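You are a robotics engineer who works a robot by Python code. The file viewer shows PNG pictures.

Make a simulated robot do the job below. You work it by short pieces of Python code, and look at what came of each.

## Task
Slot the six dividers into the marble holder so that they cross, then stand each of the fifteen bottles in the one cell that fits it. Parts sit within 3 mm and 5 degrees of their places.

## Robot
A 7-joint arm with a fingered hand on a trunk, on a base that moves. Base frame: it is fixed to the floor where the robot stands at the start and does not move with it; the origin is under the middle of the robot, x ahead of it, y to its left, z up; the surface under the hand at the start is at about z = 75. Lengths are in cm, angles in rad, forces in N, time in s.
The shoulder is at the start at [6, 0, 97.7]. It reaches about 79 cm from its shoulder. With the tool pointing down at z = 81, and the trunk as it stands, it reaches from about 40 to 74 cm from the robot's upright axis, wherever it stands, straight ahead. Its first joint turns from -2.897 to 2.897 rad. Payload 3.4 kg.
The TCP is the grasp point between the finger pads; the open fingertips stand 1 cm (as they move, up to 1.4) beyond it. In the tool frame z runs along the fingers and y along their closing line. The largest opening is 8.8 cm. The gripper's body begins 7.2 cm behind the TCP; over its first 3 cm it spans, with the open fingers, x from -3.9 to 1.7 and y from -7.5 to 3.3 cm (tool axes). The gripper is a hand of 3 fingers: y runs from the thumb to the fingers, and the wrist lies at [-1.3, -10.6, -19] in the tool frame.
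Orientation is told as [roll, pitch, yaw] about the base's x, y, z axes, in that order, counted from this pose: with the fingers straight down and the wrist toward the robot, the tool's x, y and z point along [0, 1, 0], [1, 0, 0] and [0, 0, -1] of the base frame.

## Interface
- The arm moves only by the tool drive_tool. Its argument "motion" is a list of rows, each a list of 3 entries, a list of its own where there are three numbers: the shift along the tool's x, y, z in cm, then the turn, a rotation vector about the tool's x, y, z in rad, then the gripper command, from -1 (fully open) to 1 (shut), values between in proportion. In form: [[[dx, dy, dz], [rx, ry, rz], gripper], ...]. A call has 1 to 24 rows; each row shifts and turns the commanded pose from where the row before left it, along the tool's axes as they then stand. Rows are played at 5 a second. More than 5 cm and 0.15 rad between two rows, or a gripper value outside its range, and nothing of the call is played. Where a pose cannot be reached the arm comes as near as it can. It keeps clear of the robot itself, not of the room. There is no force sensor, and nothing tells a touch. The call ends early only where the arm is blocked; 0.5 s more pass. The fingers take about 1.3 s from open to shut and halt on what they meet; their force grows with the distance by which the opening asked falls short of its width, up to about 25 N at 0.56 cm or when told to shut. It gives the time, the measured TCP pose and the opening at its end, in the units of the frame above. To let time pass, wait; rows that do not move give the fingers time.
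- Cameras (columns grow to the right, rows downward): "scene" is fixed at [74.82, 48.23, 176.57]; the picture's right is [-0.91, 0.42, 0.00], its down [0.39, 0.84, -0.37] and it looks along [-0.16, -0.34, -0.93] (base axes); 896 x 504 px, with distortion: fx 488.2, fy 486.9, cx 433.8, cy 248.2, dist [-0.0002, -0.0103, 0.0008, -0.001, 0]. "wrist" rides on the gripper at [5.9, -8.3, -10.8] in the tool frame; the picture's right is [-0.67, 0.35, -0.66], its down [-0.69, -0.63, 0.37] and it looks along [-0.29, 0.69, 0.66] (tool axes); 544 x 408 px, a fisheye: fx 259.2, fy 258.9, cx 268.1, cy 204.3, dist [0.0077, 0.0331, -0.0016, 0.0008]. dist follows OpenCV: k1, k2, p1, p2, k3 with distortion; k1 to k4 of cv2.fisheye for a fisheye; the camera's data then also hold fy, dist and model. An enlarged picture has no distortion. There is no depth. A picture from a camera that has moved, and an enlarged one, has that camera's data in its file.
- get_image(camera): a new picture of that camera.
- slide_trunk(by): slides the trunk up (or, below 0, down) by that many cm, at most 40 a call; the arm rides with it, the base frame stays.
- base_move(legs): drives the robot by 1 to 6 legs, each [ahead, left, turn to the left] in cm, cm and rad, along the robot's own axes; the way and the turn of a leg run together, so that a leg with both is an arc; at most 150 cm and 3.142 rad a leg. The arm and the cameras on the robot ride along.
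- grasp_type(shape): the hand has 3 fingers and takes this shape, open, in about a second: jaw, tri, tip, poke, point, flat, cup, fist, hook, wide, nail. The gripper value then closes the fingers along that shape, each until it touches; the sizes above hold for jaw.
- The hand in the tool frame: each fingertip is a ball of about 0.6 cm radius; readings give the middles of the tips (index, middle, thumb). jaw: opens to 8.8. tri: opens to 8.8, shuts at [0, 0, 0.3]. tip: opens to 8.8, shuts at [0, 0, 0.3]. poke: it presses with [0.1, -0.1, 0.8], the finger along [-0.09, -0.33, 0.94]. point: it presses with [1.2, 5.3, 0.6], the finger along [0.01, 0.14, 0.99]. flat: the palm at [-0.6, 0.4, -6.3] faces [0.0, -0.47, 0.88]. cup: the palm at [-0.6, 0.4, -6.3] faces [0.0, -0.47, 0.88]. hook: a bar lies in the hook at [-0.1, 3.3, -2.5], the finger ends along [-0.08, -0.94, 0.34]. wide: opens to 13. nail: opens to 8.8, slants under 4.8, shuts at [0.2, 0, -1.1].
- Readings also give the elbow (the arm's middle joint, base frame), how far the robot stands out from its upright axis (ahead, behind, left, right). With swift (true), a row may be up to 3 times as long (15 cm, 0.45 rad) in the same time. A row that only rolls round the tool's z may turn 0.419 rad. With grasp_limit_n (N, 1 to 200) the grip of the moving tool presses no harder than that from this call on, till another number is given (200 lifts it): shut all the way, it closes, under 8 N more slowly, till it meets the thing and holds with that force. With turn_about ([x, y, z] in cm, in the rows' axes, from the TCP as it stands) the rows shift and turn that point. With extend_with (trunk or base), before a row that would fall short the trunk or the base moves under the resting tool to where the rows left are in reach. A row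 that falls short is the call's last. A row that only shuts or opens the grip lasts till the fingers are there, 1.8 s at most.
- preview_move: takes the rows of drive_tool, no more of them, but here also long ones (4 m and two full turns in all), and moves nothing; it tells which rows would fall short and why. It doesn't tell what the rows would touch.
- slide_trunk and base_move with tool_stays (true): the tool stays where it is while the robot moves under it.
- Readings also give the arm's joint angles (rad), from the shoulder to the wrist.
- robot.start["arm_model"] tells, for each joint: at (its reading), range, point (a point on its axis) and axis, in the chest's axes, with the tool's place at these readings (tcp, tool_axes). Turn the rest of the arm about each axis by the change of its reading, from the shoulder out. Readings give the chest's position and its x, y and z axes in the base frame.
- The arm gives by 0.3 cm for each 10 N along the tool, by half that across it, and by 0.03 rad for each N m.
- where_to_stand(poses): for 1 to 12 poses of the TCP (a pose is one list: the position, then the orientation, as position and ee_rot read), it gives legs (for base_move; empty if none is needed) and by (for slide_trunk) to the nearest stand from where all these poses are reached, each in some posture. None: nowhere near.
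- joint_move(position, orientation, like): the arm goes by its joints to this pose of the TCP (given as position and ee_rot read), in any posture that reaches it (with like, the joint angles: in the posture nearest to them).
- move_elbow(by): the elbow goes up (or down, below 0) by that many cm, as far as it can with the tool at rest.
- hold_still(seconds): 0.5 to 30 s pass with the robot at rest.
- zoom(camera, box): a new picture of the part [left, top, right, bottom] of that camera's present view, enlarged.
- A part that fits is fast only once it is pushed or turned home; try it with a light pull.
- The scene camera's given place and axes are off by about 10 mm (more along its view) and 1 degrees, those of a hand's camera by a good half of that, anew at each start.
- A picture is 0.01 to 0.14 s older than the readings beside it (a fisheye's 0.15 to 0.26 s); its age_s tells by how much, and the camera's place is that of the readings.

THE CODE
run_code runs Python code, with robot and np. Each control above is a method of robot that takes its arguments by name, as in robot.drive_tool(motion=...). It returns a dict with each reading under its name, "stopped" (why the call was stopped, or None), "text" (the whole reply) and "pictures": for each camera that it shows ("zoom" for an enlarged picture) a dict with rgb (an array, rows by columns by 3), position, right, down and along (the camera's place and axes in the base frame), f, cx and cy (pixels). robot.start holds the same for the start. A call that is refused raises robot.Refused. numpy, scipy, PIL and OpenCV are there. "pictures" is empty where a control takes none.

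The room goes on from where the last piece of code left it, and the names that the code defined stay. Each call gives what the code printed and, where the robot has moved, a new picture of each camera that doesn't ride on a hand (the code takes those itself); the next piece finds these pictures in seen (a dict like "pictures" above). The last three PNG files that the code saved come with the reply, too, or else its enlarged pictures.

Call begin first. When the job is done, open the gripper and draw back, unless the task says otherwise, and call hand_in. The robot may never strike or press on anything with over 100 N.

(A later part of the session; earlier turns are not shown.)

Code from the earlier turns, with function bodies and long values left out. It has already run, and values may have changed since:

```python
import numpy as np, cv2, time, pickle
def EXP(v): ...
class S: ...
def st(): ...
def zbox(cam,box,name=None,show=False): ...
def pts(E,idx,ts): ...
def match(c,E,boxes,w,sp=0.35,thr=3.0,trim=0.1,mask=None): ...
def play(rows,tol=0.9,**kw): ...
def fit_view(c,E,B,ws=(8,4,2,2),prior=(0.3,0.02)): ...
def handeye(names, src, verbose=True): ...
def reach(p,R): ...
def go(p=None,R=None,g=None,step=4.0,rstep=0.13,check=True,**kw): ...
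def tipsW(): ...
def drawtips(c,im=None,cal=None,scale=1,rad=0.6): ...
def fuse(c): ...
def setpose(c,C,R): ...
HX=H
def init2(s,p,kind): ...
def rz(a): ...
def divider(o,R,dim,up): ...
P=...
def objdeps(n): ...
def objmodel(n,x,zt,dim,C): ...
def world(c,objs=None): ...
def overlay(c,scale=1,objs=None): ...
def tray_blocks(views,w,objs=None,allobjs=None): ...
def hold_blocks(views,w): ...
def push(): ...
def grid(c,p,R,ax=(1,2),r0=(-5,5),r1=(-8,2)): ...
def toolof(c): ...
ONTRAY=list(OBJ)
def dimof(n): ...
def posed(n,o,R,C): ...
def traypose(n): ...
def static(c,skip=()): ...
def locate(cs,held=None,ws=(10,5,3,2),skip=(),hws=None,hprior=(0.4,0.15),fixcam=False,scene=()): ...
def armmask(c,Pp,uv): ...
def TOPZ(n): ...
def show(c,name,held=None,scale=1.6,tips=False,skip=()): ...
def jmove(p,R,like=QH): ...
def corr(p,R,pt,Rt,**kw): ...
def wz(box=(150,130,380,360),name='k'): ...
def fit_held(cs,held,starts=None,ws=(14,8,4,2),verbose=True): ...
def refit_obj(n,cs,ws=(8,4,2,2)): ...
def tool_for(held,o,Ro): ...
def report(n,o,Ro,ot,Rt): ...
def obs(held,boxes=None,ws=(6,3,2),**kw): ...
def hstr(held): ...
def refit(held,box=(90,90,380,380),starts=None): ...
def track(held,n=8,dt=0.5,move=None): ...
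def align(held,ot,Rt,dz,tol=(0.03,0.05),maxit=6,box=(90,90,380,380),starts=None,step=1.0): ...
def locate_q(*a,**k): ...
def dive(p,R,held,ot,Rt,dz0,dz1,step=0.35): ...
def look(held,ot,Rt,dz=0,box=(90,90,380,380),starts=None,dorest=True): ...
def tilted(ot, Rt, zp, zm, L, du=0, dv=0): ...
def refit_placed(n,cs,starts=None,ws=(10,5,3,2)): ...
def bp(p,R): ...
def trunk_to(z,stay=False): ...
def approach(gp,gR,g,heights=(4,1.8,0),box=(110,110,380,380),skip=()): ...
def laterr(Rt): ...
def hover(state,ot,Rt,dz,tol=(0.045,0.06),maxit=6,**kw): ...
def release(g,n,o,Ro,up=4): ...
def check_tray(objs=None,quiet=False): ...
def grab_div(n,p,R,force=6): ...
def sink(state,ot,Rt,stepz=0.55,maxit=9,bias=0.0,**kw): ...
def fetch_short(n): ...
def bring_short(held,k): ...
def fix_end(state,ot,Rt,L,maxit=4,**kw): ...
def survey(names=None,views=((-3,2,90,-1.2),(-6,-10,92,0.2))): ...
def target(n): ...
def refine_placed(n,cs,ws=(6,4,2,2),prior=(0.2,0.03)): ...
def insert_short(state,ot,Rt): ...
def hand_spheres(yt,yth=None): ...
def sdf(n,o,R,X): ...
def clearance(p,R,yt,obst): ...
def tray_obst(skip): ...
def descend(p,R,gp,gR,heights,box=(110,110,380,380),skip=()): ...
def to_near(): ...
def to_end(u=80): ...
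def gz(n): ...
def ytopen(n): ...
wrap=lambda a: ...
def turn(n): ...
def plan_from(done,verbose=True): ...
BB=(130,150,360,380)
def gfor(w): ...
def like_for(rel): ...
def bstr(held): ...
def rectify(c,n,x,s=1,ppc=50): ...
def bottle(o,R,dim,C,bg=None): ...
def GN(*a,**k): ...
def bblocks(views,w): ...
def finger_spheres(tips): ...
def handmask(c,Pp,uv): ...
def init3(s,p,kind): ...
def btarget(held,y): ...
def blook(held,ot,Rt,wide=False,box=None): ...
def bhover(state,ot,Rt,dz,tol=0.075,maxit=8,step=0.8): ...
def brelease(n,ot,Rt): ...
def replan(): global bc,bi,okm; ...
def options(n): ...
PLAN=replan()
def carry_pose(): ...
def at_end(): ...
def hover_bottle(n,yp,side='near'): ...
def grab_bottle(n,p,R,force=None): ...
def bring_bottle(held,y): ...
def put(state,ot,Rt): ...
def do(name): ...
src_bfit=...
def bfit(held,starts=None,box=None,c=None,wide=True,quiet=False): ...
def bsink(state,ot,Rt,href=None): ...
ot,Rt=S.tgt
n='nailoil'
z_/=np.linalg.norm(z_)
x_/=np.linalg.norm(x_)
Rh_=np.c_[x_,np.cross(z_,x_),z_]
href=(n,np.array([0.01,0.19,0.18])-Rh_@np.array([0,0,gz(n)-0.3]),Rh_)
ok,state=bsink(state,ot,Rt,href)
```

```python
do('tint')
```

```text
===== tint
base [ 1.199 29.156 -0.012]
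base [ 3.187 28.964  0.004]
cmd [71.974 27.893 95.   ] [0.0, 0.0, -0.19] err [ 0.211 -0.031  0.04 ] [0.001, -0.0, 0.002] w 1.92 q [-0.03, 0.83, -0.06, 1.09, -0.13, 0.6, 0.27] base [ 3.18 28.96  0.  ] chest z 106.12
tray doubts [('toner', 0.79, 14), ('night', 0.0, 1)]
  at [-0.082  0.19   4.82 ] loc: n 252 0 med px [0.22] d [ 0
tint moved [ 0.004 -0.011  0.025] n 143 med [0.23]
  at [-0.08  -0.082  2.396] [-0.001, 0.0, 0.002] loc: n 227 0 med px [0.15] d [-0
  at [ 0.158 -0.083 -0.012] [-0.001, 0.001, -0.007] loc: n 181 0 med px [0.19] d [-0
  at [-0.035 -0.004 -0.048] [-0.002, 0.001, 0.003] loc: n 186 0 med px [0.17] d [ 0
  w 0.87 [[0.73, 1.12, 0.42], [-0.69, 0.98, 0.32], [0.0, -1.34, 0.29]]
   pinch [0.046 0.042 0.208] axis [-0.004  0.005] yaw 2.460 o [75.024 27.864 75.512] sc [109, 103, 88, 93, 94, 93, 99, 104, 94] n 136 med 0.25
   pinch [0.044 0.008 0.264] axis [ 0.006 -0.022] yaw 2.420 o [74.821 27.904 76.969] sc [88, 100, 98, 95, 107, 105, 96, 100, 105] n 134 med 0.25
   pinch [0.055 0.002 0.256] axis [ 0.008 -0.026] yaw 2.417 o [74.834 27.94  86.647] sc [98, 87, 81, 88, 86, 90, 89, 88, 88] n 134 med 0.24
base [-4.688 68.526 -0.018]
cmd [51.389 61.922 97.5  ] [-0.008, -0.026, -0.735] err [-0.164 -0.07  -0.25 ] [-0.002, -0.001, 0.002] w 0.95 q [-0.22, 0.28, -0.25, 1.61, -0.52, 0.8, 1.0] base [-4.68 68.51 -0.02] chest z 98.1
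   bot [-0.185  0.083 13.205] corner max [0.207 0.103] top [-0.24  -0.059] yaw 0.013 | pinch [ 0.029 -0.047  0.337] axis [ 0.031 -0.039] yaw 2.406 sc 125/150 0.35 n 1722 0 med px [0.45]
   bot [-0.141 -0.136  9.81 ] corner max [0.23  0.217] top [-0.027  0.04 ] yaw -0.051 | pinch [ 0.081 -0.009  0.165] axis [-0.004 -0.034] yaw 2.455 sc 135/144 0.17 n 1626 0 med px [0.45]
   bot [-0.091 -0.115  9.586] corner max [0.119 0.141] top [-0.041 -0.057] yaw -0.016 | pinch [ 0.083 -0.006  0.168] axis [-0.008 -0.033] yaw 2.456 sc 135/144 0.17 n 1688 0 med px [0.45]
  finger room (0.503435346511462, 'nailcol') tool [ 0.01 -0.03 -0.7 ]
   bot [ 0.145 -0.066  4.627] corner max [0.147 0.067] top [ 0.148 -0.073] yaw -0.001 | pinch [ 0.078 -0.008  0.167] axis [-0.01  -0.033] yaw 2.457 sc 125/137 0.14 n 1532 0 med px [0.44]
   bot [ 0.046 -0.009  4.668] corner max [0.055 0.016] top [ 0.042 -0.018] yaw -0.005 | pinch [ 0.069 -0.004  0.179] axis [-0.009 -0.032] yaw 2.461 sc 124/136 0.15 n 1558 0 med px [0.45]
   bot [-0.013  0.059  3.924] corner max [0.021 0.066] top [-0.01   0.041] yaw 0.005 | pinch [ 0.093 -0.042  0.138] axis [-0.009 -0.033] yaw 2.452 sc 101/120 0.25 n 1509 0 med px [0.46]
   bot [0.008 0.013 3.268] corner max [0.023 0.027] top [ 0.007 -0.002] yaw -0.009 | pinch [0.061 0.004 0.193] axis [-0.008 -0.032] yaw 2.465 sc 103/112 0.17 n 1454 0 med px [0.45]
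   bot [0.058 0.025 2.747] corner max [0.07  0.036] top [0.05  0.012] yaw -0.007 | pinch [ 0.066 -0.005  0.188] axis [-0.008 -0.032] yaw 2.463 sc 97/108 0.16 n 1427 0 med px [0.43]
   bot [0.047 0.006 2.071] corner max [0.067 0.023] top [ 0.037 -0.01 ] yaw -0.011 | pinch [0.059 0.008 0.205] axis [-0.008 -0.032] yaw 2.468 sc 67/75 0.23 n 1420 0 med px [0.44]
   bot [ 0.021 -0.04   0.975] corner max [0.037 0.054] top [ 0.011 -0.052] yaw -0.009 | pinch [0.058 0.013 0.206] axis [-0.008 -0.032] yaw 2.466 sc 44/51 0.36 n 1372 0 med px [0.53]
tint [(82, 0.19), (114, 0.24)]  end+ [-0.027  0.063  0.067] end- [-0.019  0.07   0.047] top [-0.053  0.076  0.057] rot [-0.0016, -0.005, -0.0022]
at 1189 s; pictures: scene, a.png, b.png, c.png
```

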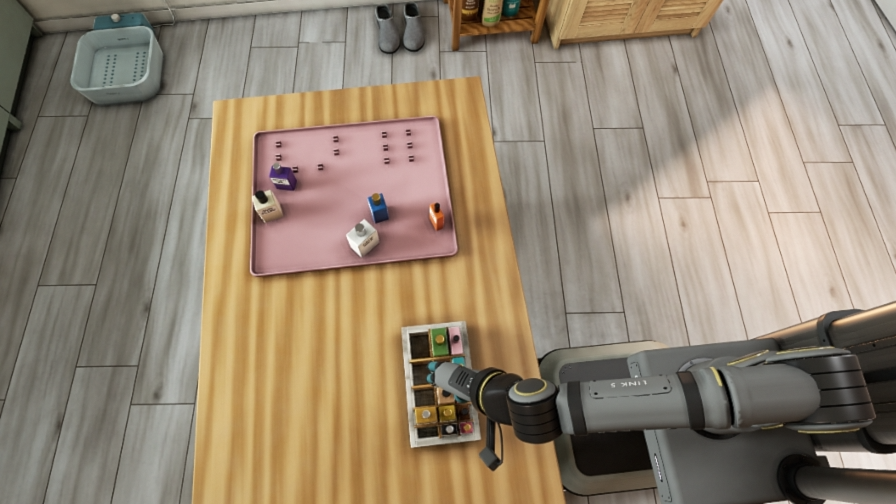

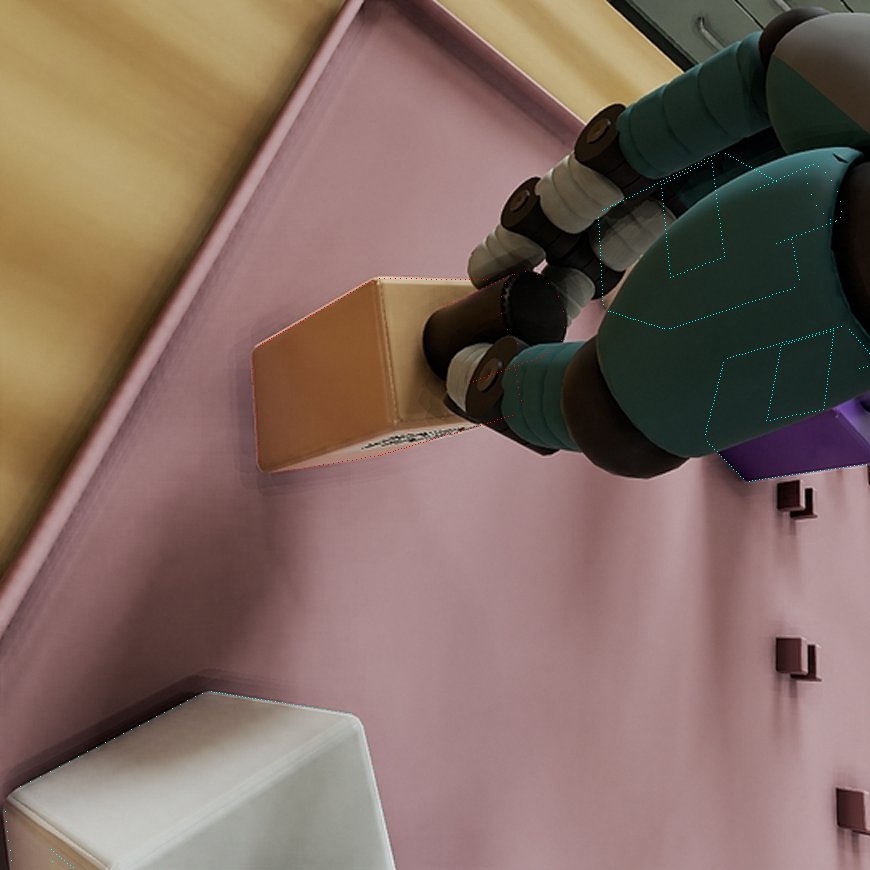

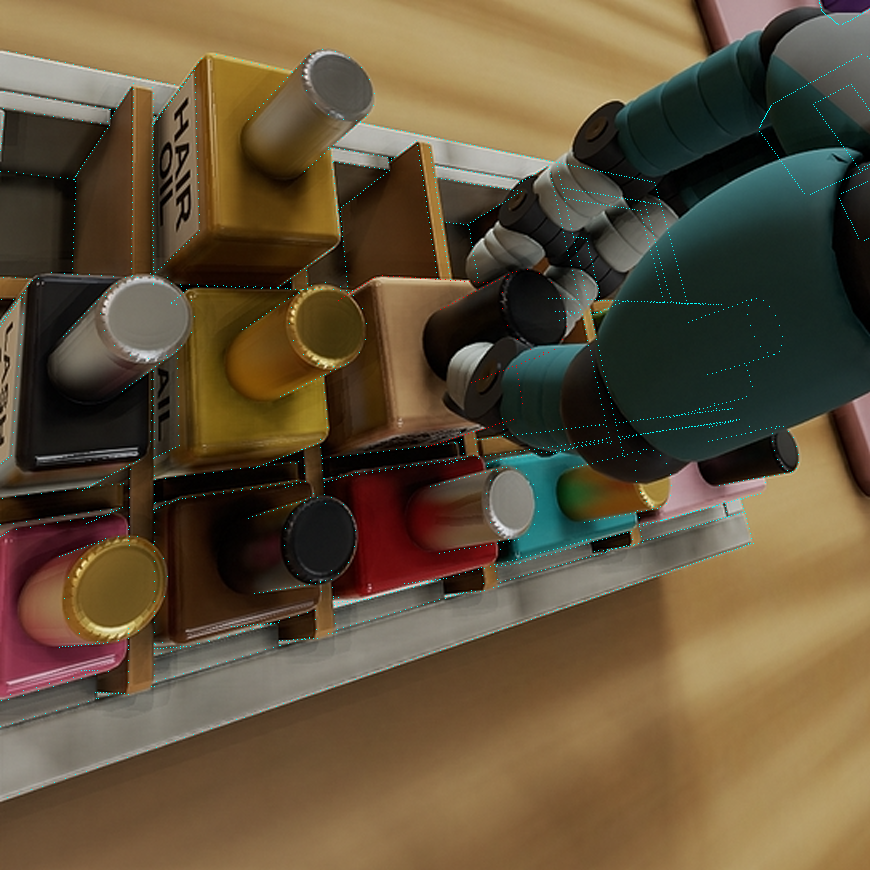

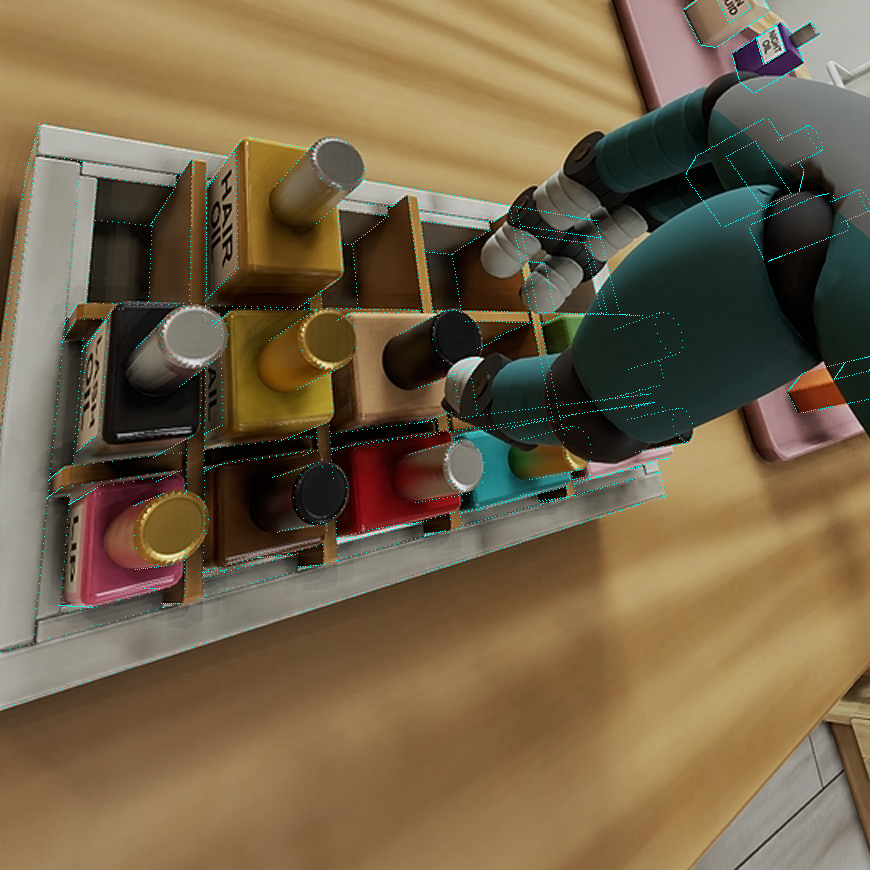

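```python
do('toner')
```

```text
===== toner
base [ 1.753  8.348 -0.016]
base [3.101 9.662 0.007]
cmd [58.524 19.792 95.   ] [0.0, 0.0, 1.266] err [ 0.005  0.029 -0.05 ] [0.0, 0.0, -0.0] w 2.1 q [0.28, 0.68, 0.41, 1.39, 0.44, 0.94, -1.48] base [3.09 9.66 0.01] chest z 106.06
tray doubts []
  at [0.172 0.051 4.907] loc: n 416 0 med px [0.24] d [ 0
toner moved [ 0.003  0.004 -0.005] n 218 med [0.27]
  at [-0.122 -0.051  2.187] [-0.002, 0.001, 0.002] loc: n 325 0 med px [0.25] d [ 0
  at [-0.144 -0.027 -0.   ] [0.007, 0.002, -0.006] loc: n 271 0 med px [0.33] d [ 0
  at [0.101 0.068 0.036] [-0.003, -0.005, 0.001] loc: n 274 0 med px [0.25] d [ 0
  w 1.07 [[0.76, 0.95, 0.37], [-0.72, 1.02, 0.35], [-0.03, -1.5, 0.36]]
   pinch [ 0.013 -0.071  0.41 ] axis [ 0.008 -0.001] yaw -2.115 o [61.578 19.758 75.32 ] sc [217, 217, 217, 217, 134, 141, 217, 217, 217] n 259 med 0.24
   pinch [ 0.029 -0.053  0.394] axis [0.004 0.003] yaw -2.122 o [61.648 19.823 76.807] sc [229, 228, 228, 228, 154, 229, 228, 228, 229] n 258 med 0.16
   pinch [ 0.066 -0.06   0.357] axis [ 0.002 -0.003] yaw -2.093 o [61.491 19.809 85.973] sc [248, 248, 248, 248, 248, 248, 248, 248, 248] n 259 med 0.09
base [-2.168 65.1    0.002]
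cmd [55.493 61.826 97.5  ] [-0.002, -0.003, -0.533] err [-0.119  0.141 -0.08 ] [0.003, 0.004, -0.001] w 1.13 q [0.1, 0.31, 0.15, 1.55, -0.54, 0.79, 0.86] base [-2.17 65.08  0.  ] chest z 98.11
   bot [-0.403  0.23  12.736] corner max [0.452 0.288] top [-0.256  0.013] yaw 0.028 | pinch [-0.012  0.011  0.401] axis [ 0.016 -0.039] yaw -2.121 sc 247/263 0.20 n 1897 0 med px [0.42]
   bot [0.226 0.022 9.533] corner max [0.231 0.028] top [0.235 0.026] yaw 0.003 | pinch [-0.012  0.015  0.404] axis [ 0.018 -0.043] yaw -2.123 sc 248/263 0.19 n 1707 0 med px [0.4] 
   bot [ 0.003 -0.15   9.537] corner max [0.088 0.248] top [ 0.014 -0.062] yaw -0.049 | pinch [-0.006 -0.003  0.392] axis [ 0.005 -0.036] yaw -2.072 sc 250/263 0.17 n 1706 0 med px [0.4] 
   bot [ 0.016 -0.026  9.663] corner max [0.045 0.059] top [0.023 0.027] yaw -0.017 | pinch [-0.004 -0.007  0.386] axis [ 0.004 -0.036] yaw -2.068 sc 251/263 0.16 n 1742 0 med px [0.39]
  finger room (0.7872985187171808, 'tint') tool [-0.   -0.04 -0.51]
   bot [-0.174 -0.036  4.725] corner max [0.224 0.092] top [-0.129 -0.01 ] yaw 0.028 | pinch [-0.02  -0.002  0.376] axis [-0.002 -0.038] yaw -2.096 sc 214/228 0.20 n 1690 0 med px [0.44]
   bot [-0.018 -0.049  4.717] corner max [0.035 0.069] top [-0.046 -0.052] yaw 0.010 | pinch [-0.021 -0.011  0.376] axis [-0.004 -0.035] yaw -2.096 sc 213/230 0.17 n 1624 0 med px [0.44]
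   bot [ 0.076 -0.019  3.936] corner max [0.095 0.04 ] top [ 0.048 -0.021] yaw 0.011 | pinch [-0.021 -0.012  0.372] axis [-0.004 -0.035] yaw -2.096 sc 208/223 0.19 n 1638 0 med px [0.46]
   bot [0.039 0.036 3.277] corner max [0.05 0.05] top [0.019 0.047] yaw 0.007 | pinch [-0.045 -0.01   0.375] axis [-0.006 -0.035] yaw -2.092 sc 192/209 0.15 n 1618 0 med px [0.44]
   bot [ 0.035 -0.058  2.679] corner max [0.049 0.074] top [ 0.007 -0.068] yaw 0.008 | pinch [-0.024 -0.019  0.367] axis [-0.004 -0.035] yaw -2.094 sc 161/171 0.13 n 1576 0 med px [0.45]
   bot [0.043 0.009 2.13 ] corner max [0.056 0.023] top [0.026 0.005] yaw 0.007 | pinch [-0.034 -0.021  0.362] axis [-0.005 -0.035] yaw -2.093 sc 138/153 0.15 n 1552 0 med px [0.45]
   bot [-0.041  0.057  1.106] corner max [0.043 0.059] top [-0.07   0.037] yaw 0.001 | pinch [-0.027 -0.007  0.36 ] axis [-0.003 -0.035] yaw -2.087 sc 77/89 0.14 n 1541 0 med px [0.45]
toner [(100, 0.51), (158, 0.45)]  end+ [ 0.079 -0.078 -0.206] end- [ 0.078 -0.077 -0.197] top [ 0.101 -0.121 -0.202] rot [0.0068, 0.0035, 0.0003]
at 1245 s; pictures: scene, a.png, b.png, c.png
```

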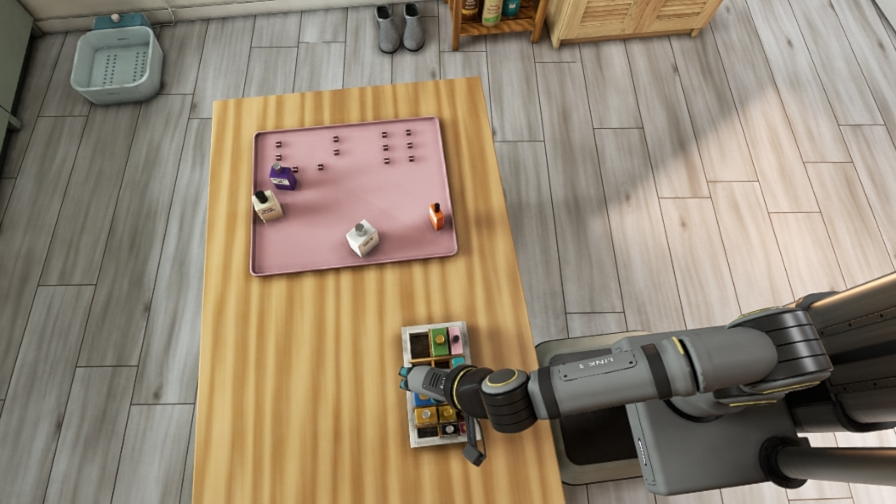

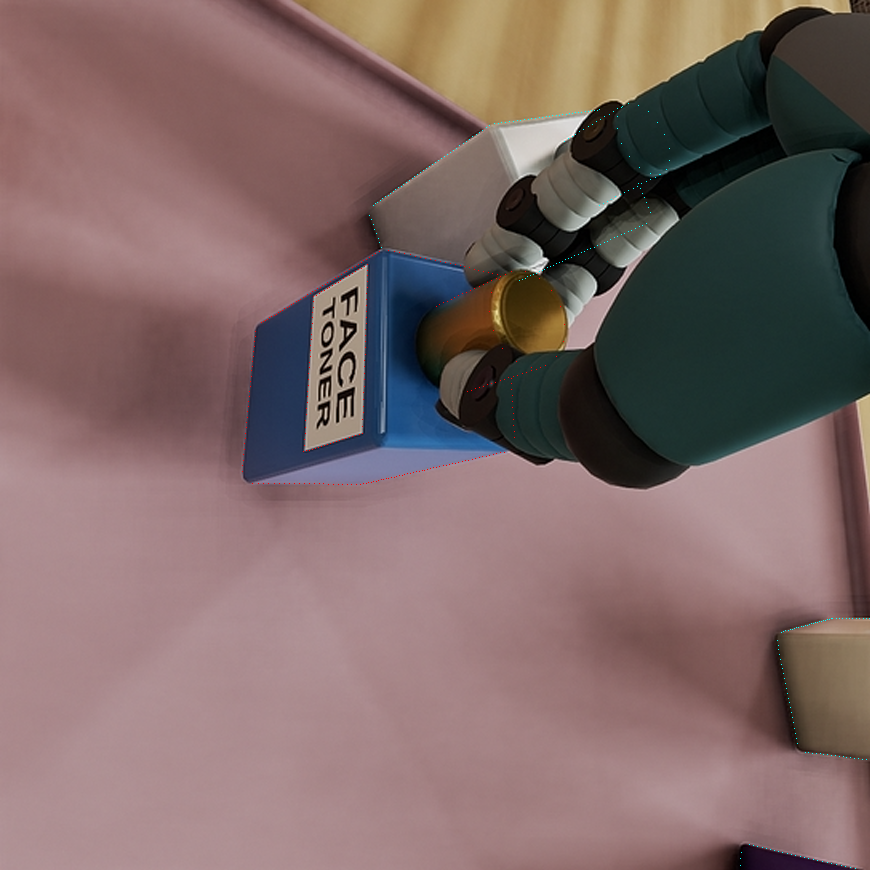

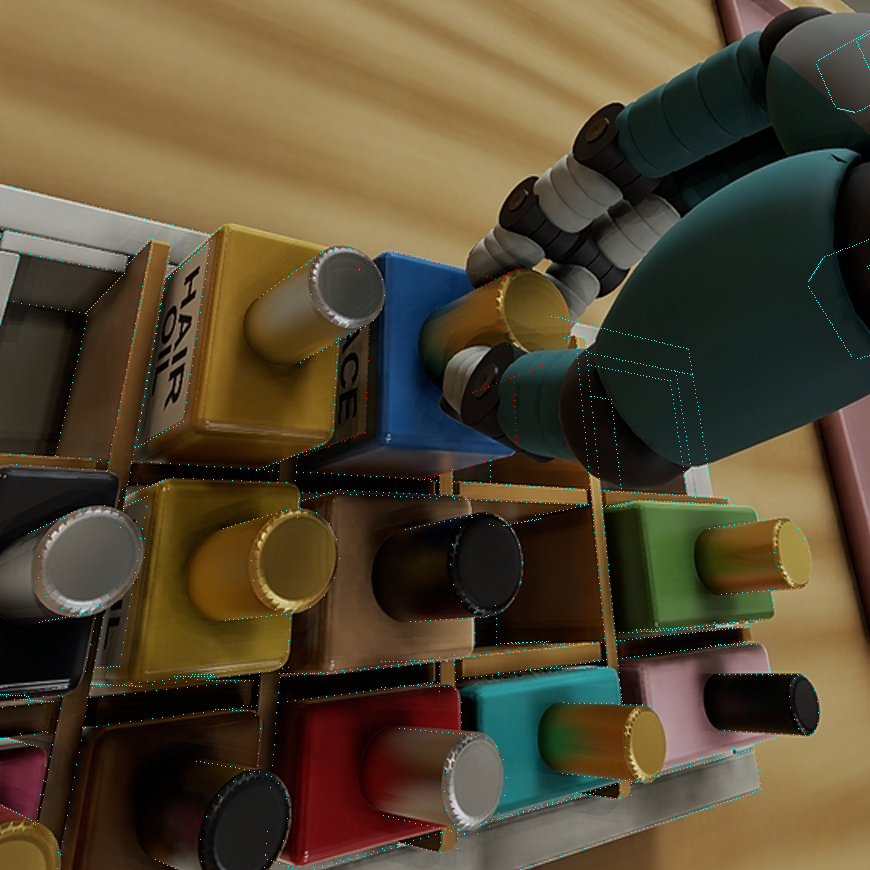

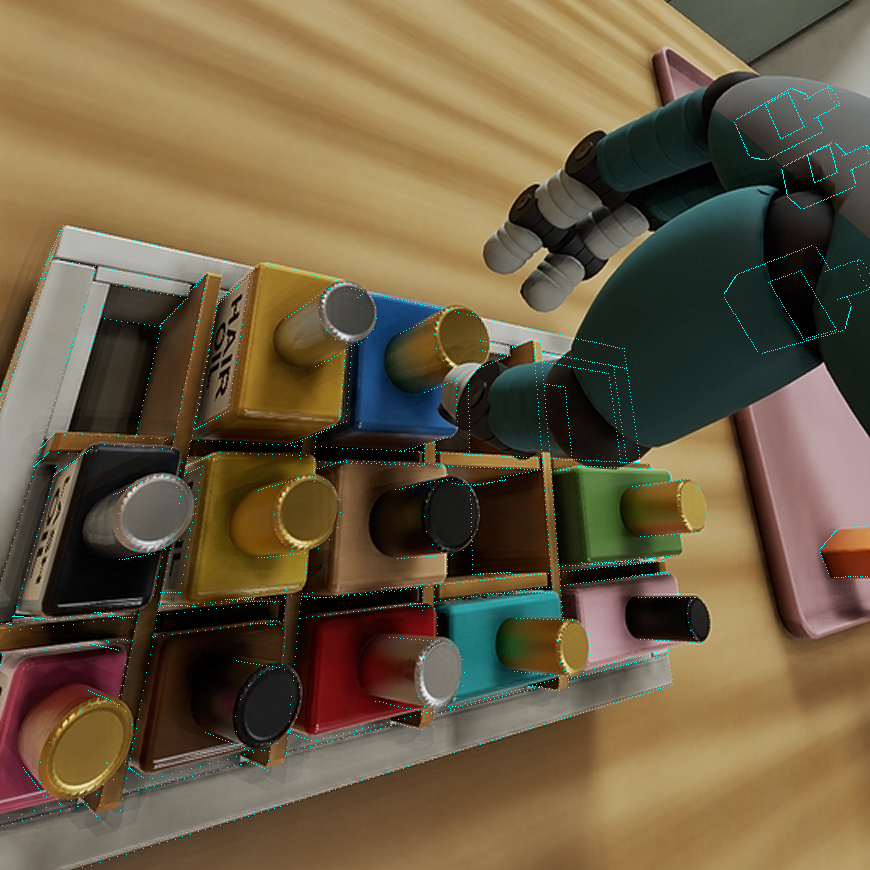

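```python
do('lipoil')
```

```text
===== lipoil
base [-7.34  32.456  0.011]
base [-6.187 30.056 -0.004]
cmd [45.665 23.448 95.   ] [0.0, 0.0, -0.911] err [-0.119  0.008  0.02 ] [-0.0, -0.003, 0.0] w 2.44 q [-0.15, 0.2, -0.15, 1.81, -0.66, 0.83, 1.3] base [-6.19 30.07 -0.  ] chest z 99.01
tray doubts []
  at [0.004 0.109 5.023] loc: n 210 0 med px [0.23] d [-0
lipoil moved [ 0.004 -0.004  0.008] n 150 med [0.2]
  at [ 0.043 -0.049  2.145] [-0.001, 0.004, 0.001] loc: n 157 0 med px [0.23] d [ 0
  at [ 0.041  0.093 -0.094] [0.005, -0.004, 0.001] loc: n 133 0 med px [0.2] d [ 0.
  w 0.49 [[0.7, 0.55, 0.27], [-0.79, 0.82, 0.31], [0.0, -1.09, 0.32]]
   pinch [-0.054 -0.062  0.163] axis [0.    0.017] yaw 1.965 o [48.669 23.379 75.563] sc [129, 129, 100, 80, 129, 129, 88, 103, 129] n 137 med 0.13
   pinch [-0.099 -0.061  0.173] axis [0.014 0.012] yaw 1.927 o [48.761 23.432 76.978] sc [127, 127, 97, 78, 127, 127, 76, 102, 127] n 138 med 0.11
   pinch [-0.108 -0.034  0.162] axis [0.012 0.004] yaw 1.921 o [48.59  23.444 85.87 ] sc [119, 119, 80, 80, 119, 119, 79, 80, 79] n 138 med 0.04
base [-1.946 64.709 -0.001]
cmd [55.54  68.413 97.5  ] [-0.012, 0.004, 0.339] err [ 0.128  0.057 -0.08 ] [0.002, 0.002, 0.003] w 0.47 q [0.02, 0.31, 0.0, 1.57, 0.33, 0.68, -0.56] base [-1.94 64.69 -0.  ] chest z 99.0
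   bot [-0.055 -0.06  12.826] corner max [0.076 0.104] top [-0.084 -0.029] yaw -0.022 | pinch [-0.079 -0.068  0.201] axis [0.007 0.005] yaw 1.947 sc 118/137 0.13 n 1434 0 med px [0.41]
   bot [-0.14  -0.052  9.663] corner max [0.159 0.093] top [-0.051 -0.078] yaw 0.021 | pinch [-0.096 -0.06   0.182] axis [ 0.01  -0.004] yaw 1.920 sc 117/139 0.10 n 1330 0 med px [0.4] 
  finger room (0.8115442569061941, 'lash') tool [-0.01 -0.    0.34]
   bot [0.119 0.222 4.461] corner max [0.131 0.247] top [0.073 0.194] yaw 0.013 | pinch [-0.108 -0.087  0.192] axis [0.012 0.001] yaw 1.910 sc 107/137 0.21 n 1149 0 med px [0.56]
   bot [-0.046 -0.004  4.845] corner max [0.065 0.044] top [-0.033 -0.014] yaw -0.020 | pinch [-0.103 -0.086  0.183] axis [0.015 0.003] yaw 1.934 sc 115/141 0.24 n 1194 0 med px [0.53]
   bot [0.03  0.016 3.844] corner max [0.053 0.065] top [0.054 0.024] yaw -0.025 | pinch [-0.074 -0.107  0.173] axis [0.016 0.003] yaw 1.935 sc 102/129 0.16 n 1111 0 med px [0.66]
   bot [-0.112 -0.039  3.184] corner max [0.133 0.084] top [-0.109 -0.041] yaw -0.023 | pinch [-0.083 -0.099  0.171] axis [0.016 0.003] yaw 1.935 sc 97/115 0.15 n 1118 0 med px [0.55]
   bot [-0.054 -0.105  2.454] corner max [0.056 0.108] top [-0.035 -0.111] yaw 0.002 | pinch [-0.078 -0.119  0.171] axis [0.017 0.003] yaw 1.913 sc 87/109 0.14 n 1102 0 med px [0.55]
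   bot [ 0.117 -0.082  1.218] corner max [0.12 0.09] top [ 0.131 -0.078] yaw -0.004 | pinch [-0.136 -0.056  0.166] axis [0.015 0.003] yaw 1.918 sc 70/91 0.23 n 1010 0 med px [0.58]
lipoil [(101, 0.45), (134, 0.37)]  end+ [-0.128  0.007 -0.094] end- [-0.075 -0.103 -0.062] top [-0.049 -0.044 -0.079] rot [-0.0004, 0.008, 0.0282]
at 1289 s; pictures: scene, a.png, b.png, c.png
```

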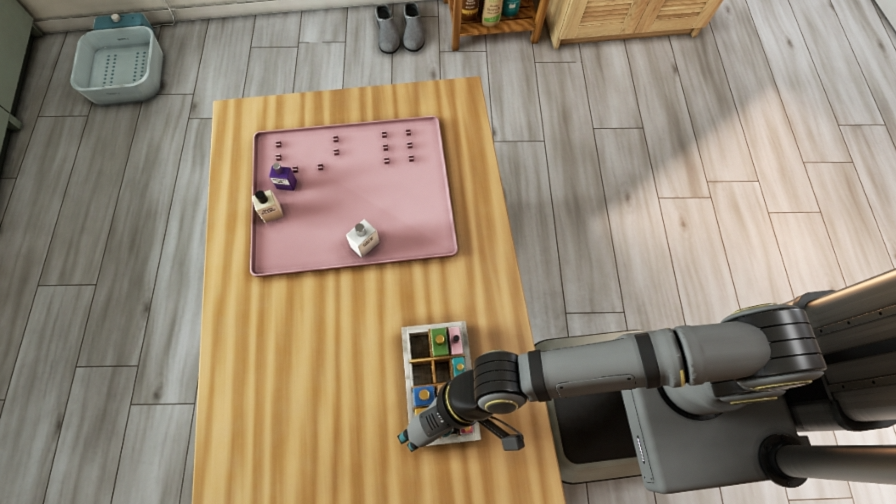

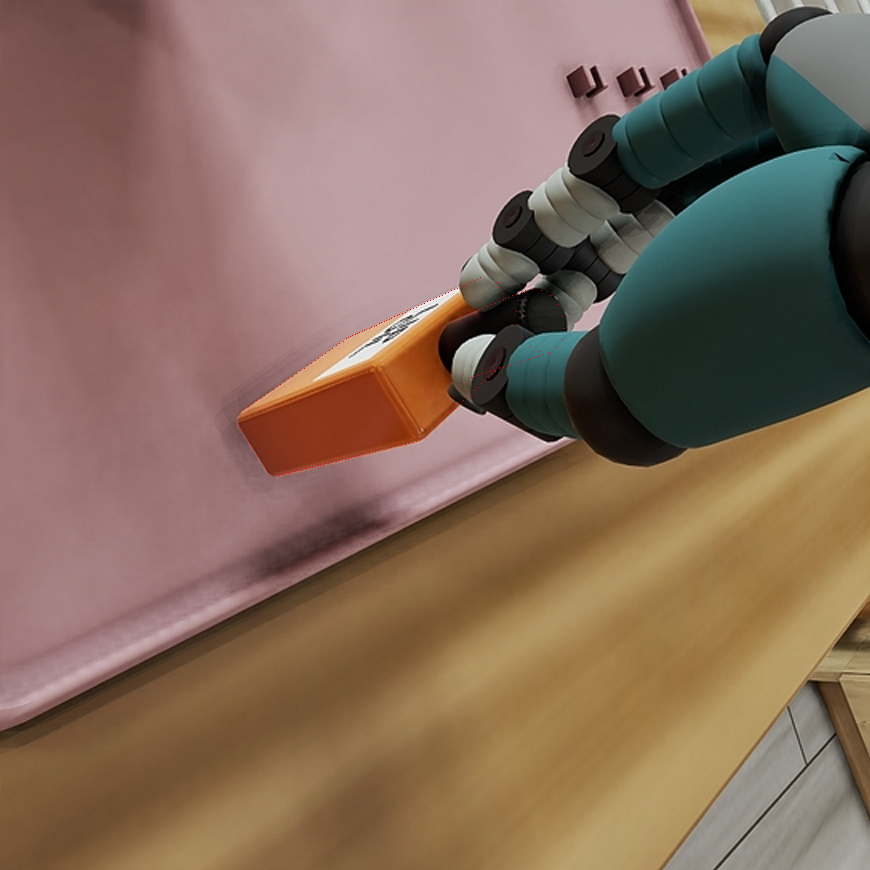

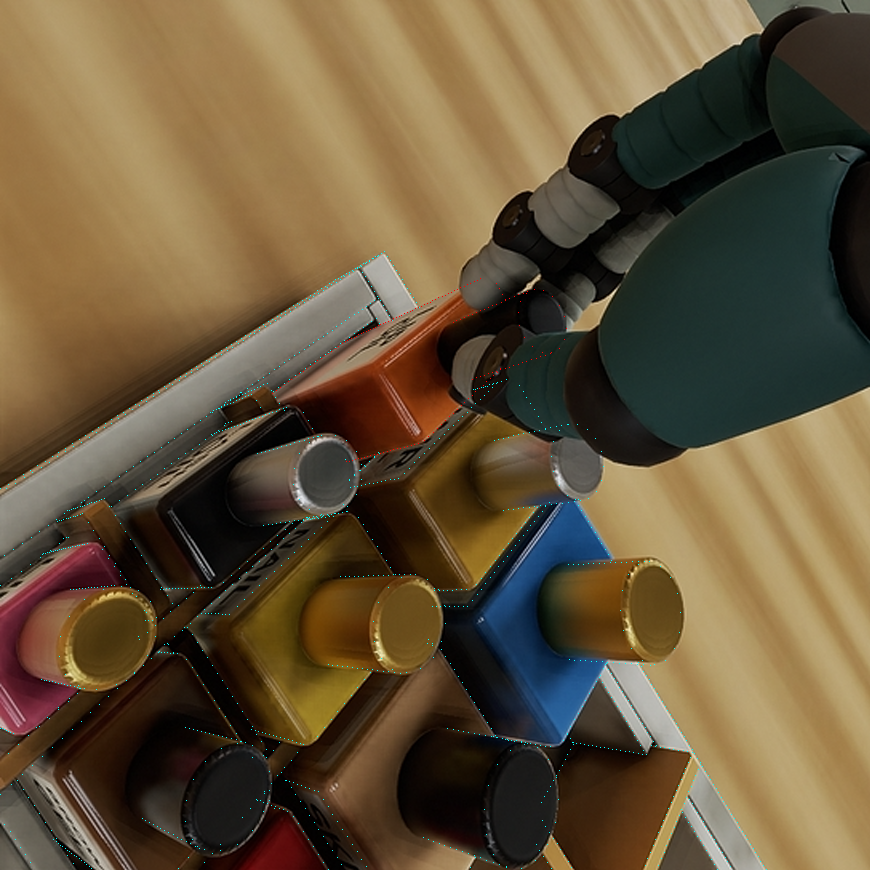

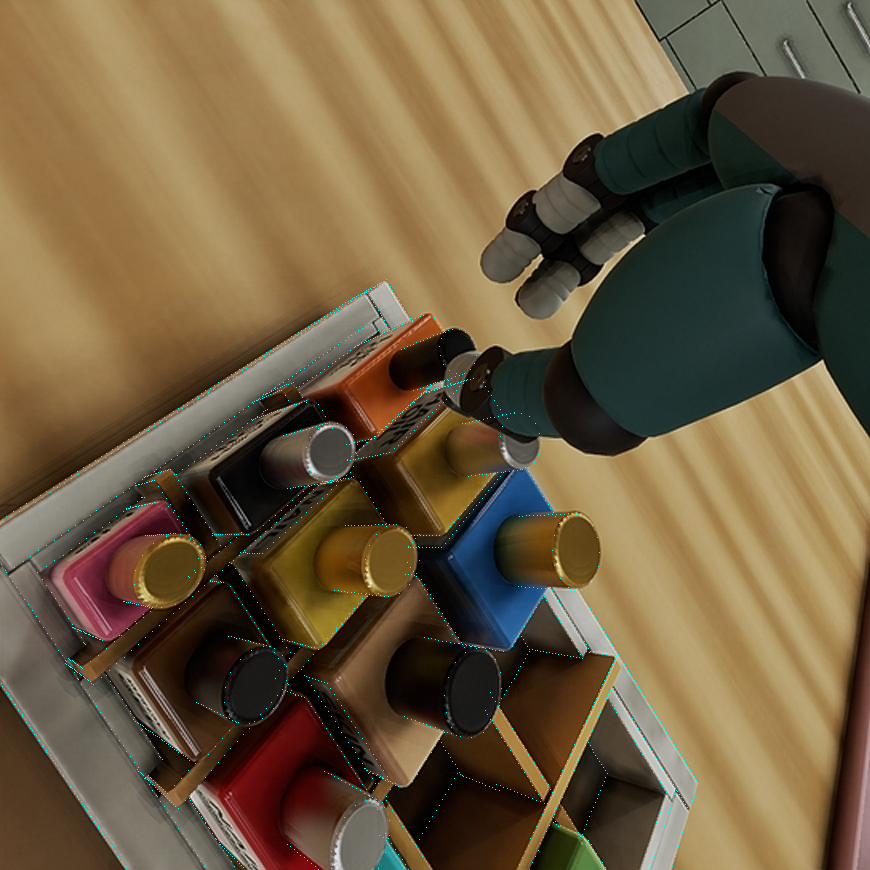

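```python
do('milk')
```

```text
===== milk
base [ 1.806 29.26  -0.005]
base [ 2.933 30.028 -0.005]
cmd [62.361 26.973 95.   ] [0.0, 0.0, -0.371] err [-0.013 -0.075 -0.07 ] [-0.002, 0.001, 0.0] w 1.84 q [-0.16, 0.38, -0.19, 1.57, -0.27, 0.61, 0.55] base [ 2.93 30.03 -0.01] chest z 99.07
tray doubts []
  at [-0.083  0.09   4.771] loc: n 363 0 med px [0.3] d [ 0.
milk moved [-0.001  0.002 -0.   ] n 211 med [0.27]
  at [ 0.131 -0.037  2.291] [0.006, -0.002, -0.006] loc: n 358 0 med px [0.3] d [ 0.
  at [0.013 0.065 0.1  ] [-0.004, 0.007, 0.004] loc: n 370 0 med px [0.3] d [-0.
  w 1.44 [[0.8, 1.25, 0.32], [-0.78, 1.39, 0.37], [-0.05, -1.39, 0.28]]
   pinch [-0.051  0.06   0.373] axis [0.005 0.008] yaw 0.563 o [65.413 27.004 75.574] sc [221, 222, 222, 222, 221, 222, 222, 221, 222] n 316 med 0.12
   pinch [-0.079  0.092  0.433] axis [ 0.002 -0.002] yaw 0.579 o [65.311 26.962 76.955] sc [215, 215, 215, 215, 215, 216, 215, 215, 215] n 322 med 0.15
   pinch [-0.115  0.14   0.514] axis [ 0.009 -0.001] yaw 0.579 o [65.314 26.716 85.582] sc [173, 168, 174, 170, 183, 166, 173, 178, 177] n 309 med 0.21
base [-0.889 44.455 -0.007]
cmd [55.187 51.951 97.5  ] [-0.009, -0.001, 0.569] err [ 0.268 -0.268 -0.08 ] [0.004, -0.003, -0.002] w 1.39 q [-0.1, 0.3, -0.09, 1.59, 0.53, 0.75, -0.86] base [-0.89 44.45 -0.01] chest z 99.03
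   bot [ 0.037 -0.068 12.304] corner max [0.113 0.125] top [ 0.073 -0.258] yaw -0.028 | pinch [-0.156  0.058  0.499] axis [0.035 0.006] yaw 0.605 sc 187/310 0.28 n 875 0 med px [0.38] 
   bot [-0.106  0.198  9.765] corner max [0.196 0.264] top [-0.06  0.15] yaw 0.033 | pinch [-0.188  0.049  0.485] axis [0.042 0.004] yaw 0.571 sc 187/315 0.28 n 839 0 med px [0.38] 
   bot [-0.039  0.053  9.682] corner max [0.107 0.103] top [0.031 0.036] yaw 0.025 | pinch [-0.191  0.042  0.473] axis [0.047 0.004] yaw 0.561 sc 192/316 0.26 n 819 0 med px [0.37] 
  finger room (0.8679180115818027, 'fig') tool [-0.05  0.    0.55]
   bot [-0.009 -0.011  4.555] corner max [0.121 0.093] top [-0.014  0.015] yaw -0.041 | pinch [-0.118  0.06   0.484] axis [0.045 0.004] yaw 0.602 sc 188/294 0.35 n 744 0 med px [0.38] 
   bot [ 0.079 -0.021  4.755] corner max [0.131 0.06 ] top [ 0.021 -0.021] yaw -0.019 | pinch [-0.124  0.067  0.494] axis [0.042 0.   ] yaw 0.607 sc 188/303 0.32 n 742 0 med px [0.38] 
   bot [-0.032  0.055  4.645] corner max [0.04  0.061] top [0.001 0.049] yaw 0.003 | pinch [-0.133  0.076  0.496] axis [ 0.045 -0.002] yaw 0.602 sc 183/299 0.33 n 745 0 med px [0.41] 
   bot [-0.099  0.066  3.804] corner max [0.101 0.067] top [-0.071  0.059] yaw -0.001 | pinch [-0.137  0.075  0.497] axis [ 0.044 -0.002] yaw 0.605 sc 165/271 0.39 n 777 0 med px [0.43] 
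   bot [-0.     0.017  3.197] corner max [0.006 0.022] top [0.031 0.018] yaw -0.002 | pinch [-0.129  0.068  0.486] axis [ 0.045 -0.001] yaw 0.607 sc 152/257 0.34 n 699 0 med px [0.42] 
   bot [-0.135  0.047  2.581] corner max [0.146 0.055] top [-0.111  0.054] yaw -0.004 | pinch [-0.13   0.07   0.482] axis [ 0.044 -0.001] yaw 0.609 sc 145/241 0.36 n 781 0 med px [0.4] d
   bot [-0.076 -0.028  2.03 ] corner max [0.082 0.032] top [-0.042 -0.024] yaw -0.002 | pinch [-0.119  0.057  0.472] axis [ 0.044 -0.002] yaw 0.607 sc 133/242 0.38 n 736 0 med px [0.41] 
   bot [-0.072 -0.021  1.133] corner max [0.087 0.032] top [-0.045 -0.02 ] yaw -0.006 | pinch [-0.114  0.053  0.462] axis [ 0.044 -0.002] yaw 0.610 sc 129/218 0.37 n 760 0 med px [0.4] d
milk [(142, 0.36), (173, 0.43)]  end+ [ 0.068  0.079 -0.067] end- [ 0.061  0.074 -0.06 ] top [ 0.011  0.047 -0.064] rot [0.0042, -0.008, -0.0013]
at 1335 s; pictures: scene, a.png, b.png, c.png
```

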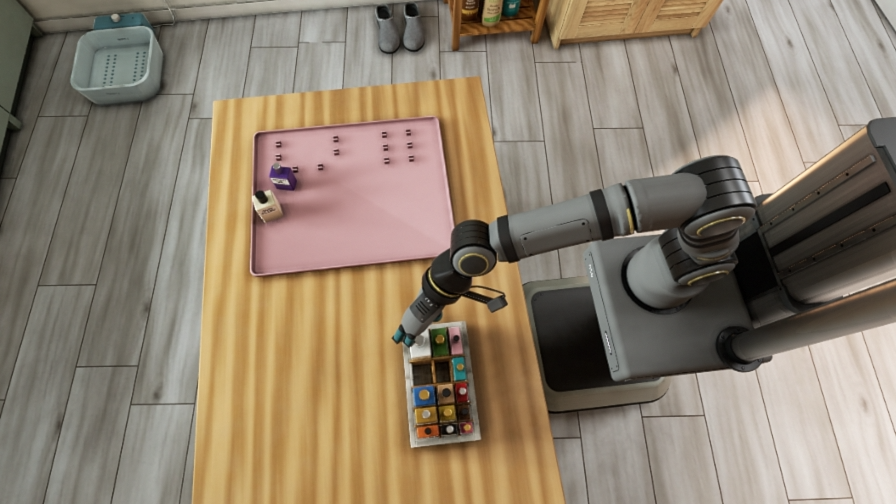

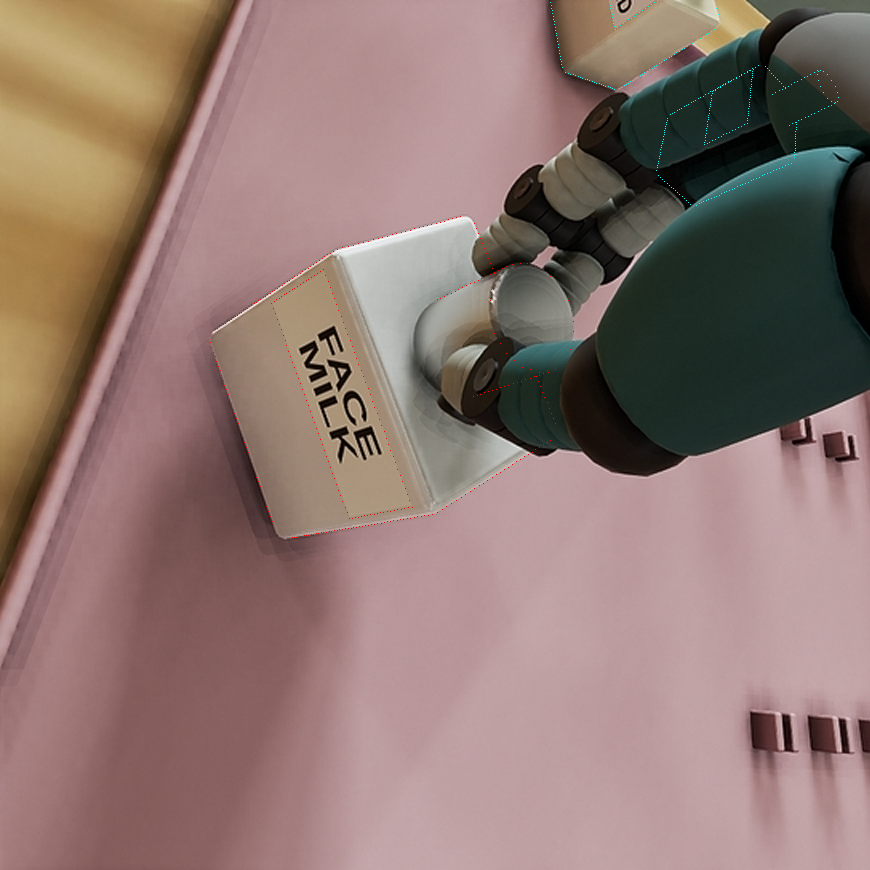

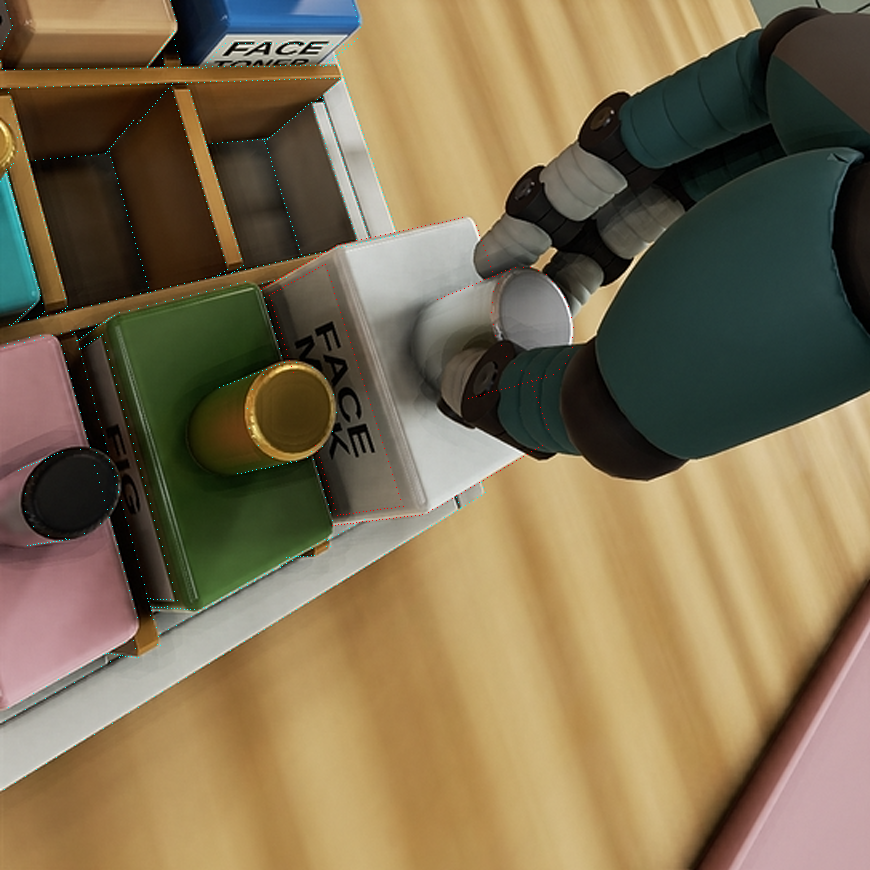

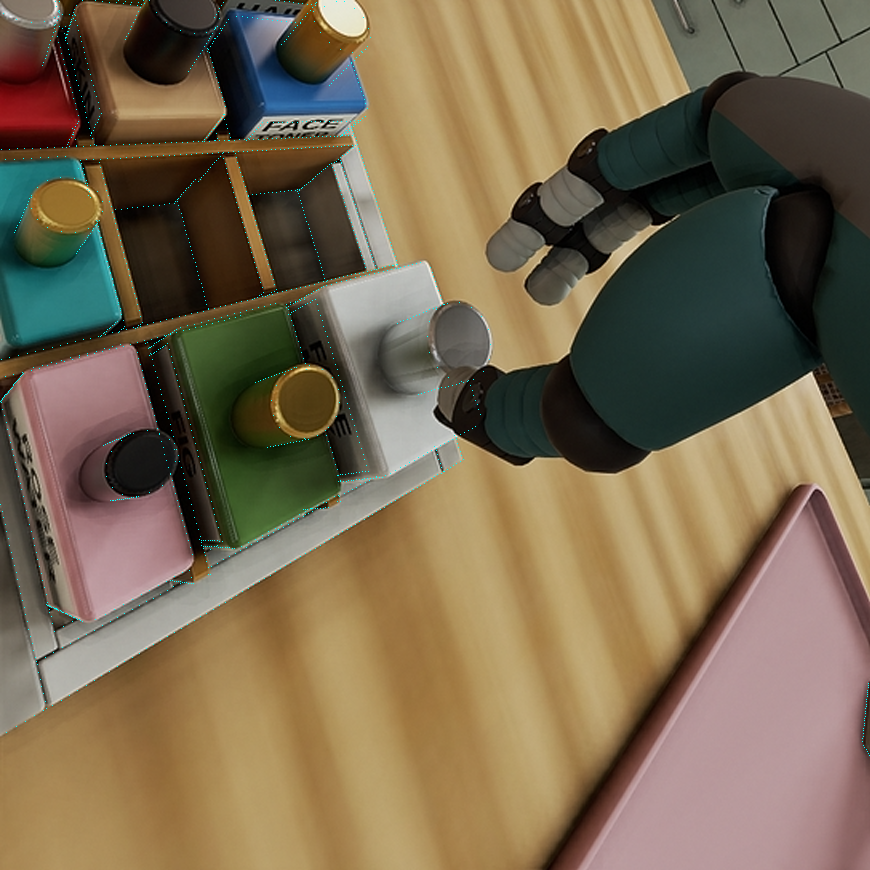

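```python
print(PLAN['night']); print(PLAN['sun'])
for k in PLAN: print(k, PLAN[k])
import inspect, dis
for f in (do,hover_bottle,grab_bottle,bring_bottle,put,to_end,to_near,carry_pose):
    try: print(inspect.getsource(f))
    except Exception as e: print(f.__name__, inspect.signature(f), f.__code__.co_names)
print(P['night'],P['sun'],ONTRAY)
```

```text
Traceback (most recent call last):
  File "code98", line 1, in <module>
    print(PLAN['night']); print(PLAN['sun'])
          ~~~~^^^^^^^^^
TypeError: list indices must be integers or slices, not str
at 1335 s; pictures: none, as the robot has not moved
```

```python
import inspect
do('night')
```

```text
===== night
base [-11.695   9.222  -0.005]
base [-11.71    9.943   1.54 ]
base [-12.33  -51.165   1.526]
base [ 74.401 -49.899   1.605]
base [ 74.796 -48.371   1.568]
cmd [82.878  6.504 95.   ] [0.0, 0.0, 0.64] err [-0.042 -0.052 -0.02 ] [0.002, 0.001, 0.001] w 2.96 q [-0.18, 0.33, -0.22, 1.63, -0.58, 0.85, 1.23] base [ 74.79 -48.38   1.57] chest z 99.03
tray doubts []
  at [ 0.044 -0.062  4.861] loc: n 280 0 med px [0.33] d [ 0
night moved [0.007 0.001 0.015] n 161 med [0.34]
  at [-0.084  0.132  2.241] [0.001, 0.0, 0.002] loc: n 252 0 med px [0.32] d [ 0
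  at [ 0.086 -0.035  0.101] [-0.001, -0.001, -0.007] loc: n 252 0 med px [0.26] d [ 0
  w 0.92 [[0.76, 0.98, 0.39], [-0.84, 0.85, 0.28], [0.03, -1.37, 0.36]]
   pinch [ 0.053 -0.03   0.438] axis [-0.002 -0.002] yaw 2.428 o [82.927  9.476 75.445] sc [133, 127, 94, 125, 133, 128, 127, 125, 127] n 154 med 0.26
   pinch [ 0.077 -0.002  0.431] axis [-0.006 -0.013] yaw 2.436 o [82.86   9.481 76.845] sc [134, 101, 133, 102, 134, 134, 102, 101, 101] n 157 med 0.16
   pinch [ 0.081 -0.007  0.414] axis [-0.003 -0.016] yaw 2.432 o [82.851  9.54  86.221] sc [139, 139, 91, 109, 109, 109, 109, 102, 103] n 162 med 0.11
base [ 75.141 -52.13    1.577]
base [-11.057 -51.327   1.573]
base [-12.1     8.017   1.572]
base [-11.738  10.06   -0.019]
base [-5.628 63.905  0.013]
cmd [51.329 57.402 97.5  ] [0.003, -0.016, -0.72] err [-0.08  -0.256 -0.31 ] [0.0, 0.002, 0.0] w 1.06 q [-0.11, 0.32, -0.17, 1.57, -0.51, 0.79, 0.98] base [-5.63 63.89  0.01] chest z 98.99
   bot [-0.228 -0.135 12.906] corner max [0.276 0.168] top [-0.216 -0.164] yaw -0.021 | pinch [ 0.1   -0.01   0.411] axis [-0.005 -0.023] yaw 2.454 sc 136/161 0.20 n 1295 0 med px [0.43]
   bot [-0.05   0.139  9.734] corner max [0.069 0.152] top [-0.055  0.132] yaw -0.008 | pinch [ 0.098 -0.022  0.412] axis [-0.005 -0.02 ] yaw 2.458 sc 138/161 0.29 n 1252 0 med px [0.44]
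  finger room (0.7911553116638969, 'eye') tool [ 0.   -0.02 -0.69]
   bot [0.161 0.04  4.806] corner max [0.165 0.043] top [0.181 0.069] yaw -0.002 | pinch [ 0.134 -0.031  0.381] axis [-0.011 -0.02 ] yaw 2.460 sc 147/162 0.17 n 1198 0 med px [0.39]
   bot [0.071 0.015 4.651] corner max [0.079 0.02 ] top [0.076 0.045] yaw -0.003 | pinch [ 0.142 -0.044  0.384] axis [-0.01  -0.017] yaw 2.461 sc 146/161 0.18 n 1192 0 med px [0.41]
   bot [-0.051  0.008  4.584] corner max [0.063 0.017] top [-0.051  0.021] yaw 0.005 | pinch [ 0.14  -0.043  0.388] axis [-0.013 -0.014] yaw 2.461 sc 144/162 0.24 n 1213 0 med px [0.42]
   bot [ 0.051 -0.032  3.868] corner max [0.061 0.039] top [ 0.04  -0.044] yaw 0.005 | pinch [ 0.16  -0.064  0.395] axis [-0.011 -0.014] yaw 2.462 sc 140/162 0.16 n 1176 0 med px [0.46]
   bot [-0.036 -0.095  3.314] corner max [0.079 0.125] top [-0.035 -0.088] yaw 0.020 | pinch [0.067 0.062 0.387] axis [-0.014 -0.014] yaw 2.447 sc 108/124 0.15 n 1201 0 med px [0.43]
   bot [ 0.043 -0.064  2.679] corner max [0.044 0.064] top [ 0.031 -0.056] yaw -0.001 | pinch [ 0.118 -0.001  0.438] axis [-0.012 -0.012] yaw 2.467 sc 110/133 0.29 n 1167 0 med px [0.44]
   bot [-0.006 -0.147  2.085] corner max [0.045 0.174] top [ 0.001 -0.139] yaw 0.018 | pinch [0.054 0.045 0.372] axis [-0.015 -0.014] yaw 2.449 sc 76/89 0.23 n 1161 0 med px [0.47]
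   bot [-0.008 -0.122  1.176] corner max [0.051 0.151] top [-0.009 -0.111] yaw 0.019 | pinch [0.063 0.042 0.38 ] axis [-0.014 -0.014] yaw 2.448 sc 61/69 0.16 n 1111 0 med px [0.53]
night [(99, 0.27), (150, 0.36)]  end+ [ 0.111 -0.11   0.089] end- [ 0.106 -0.114  0.044] top [ 0.056 -0.086  0.066] rot [-0.0044, -0.0086, 0.0012]
at 1410 s; pictures: scene, a.png, b.png, c.png
```

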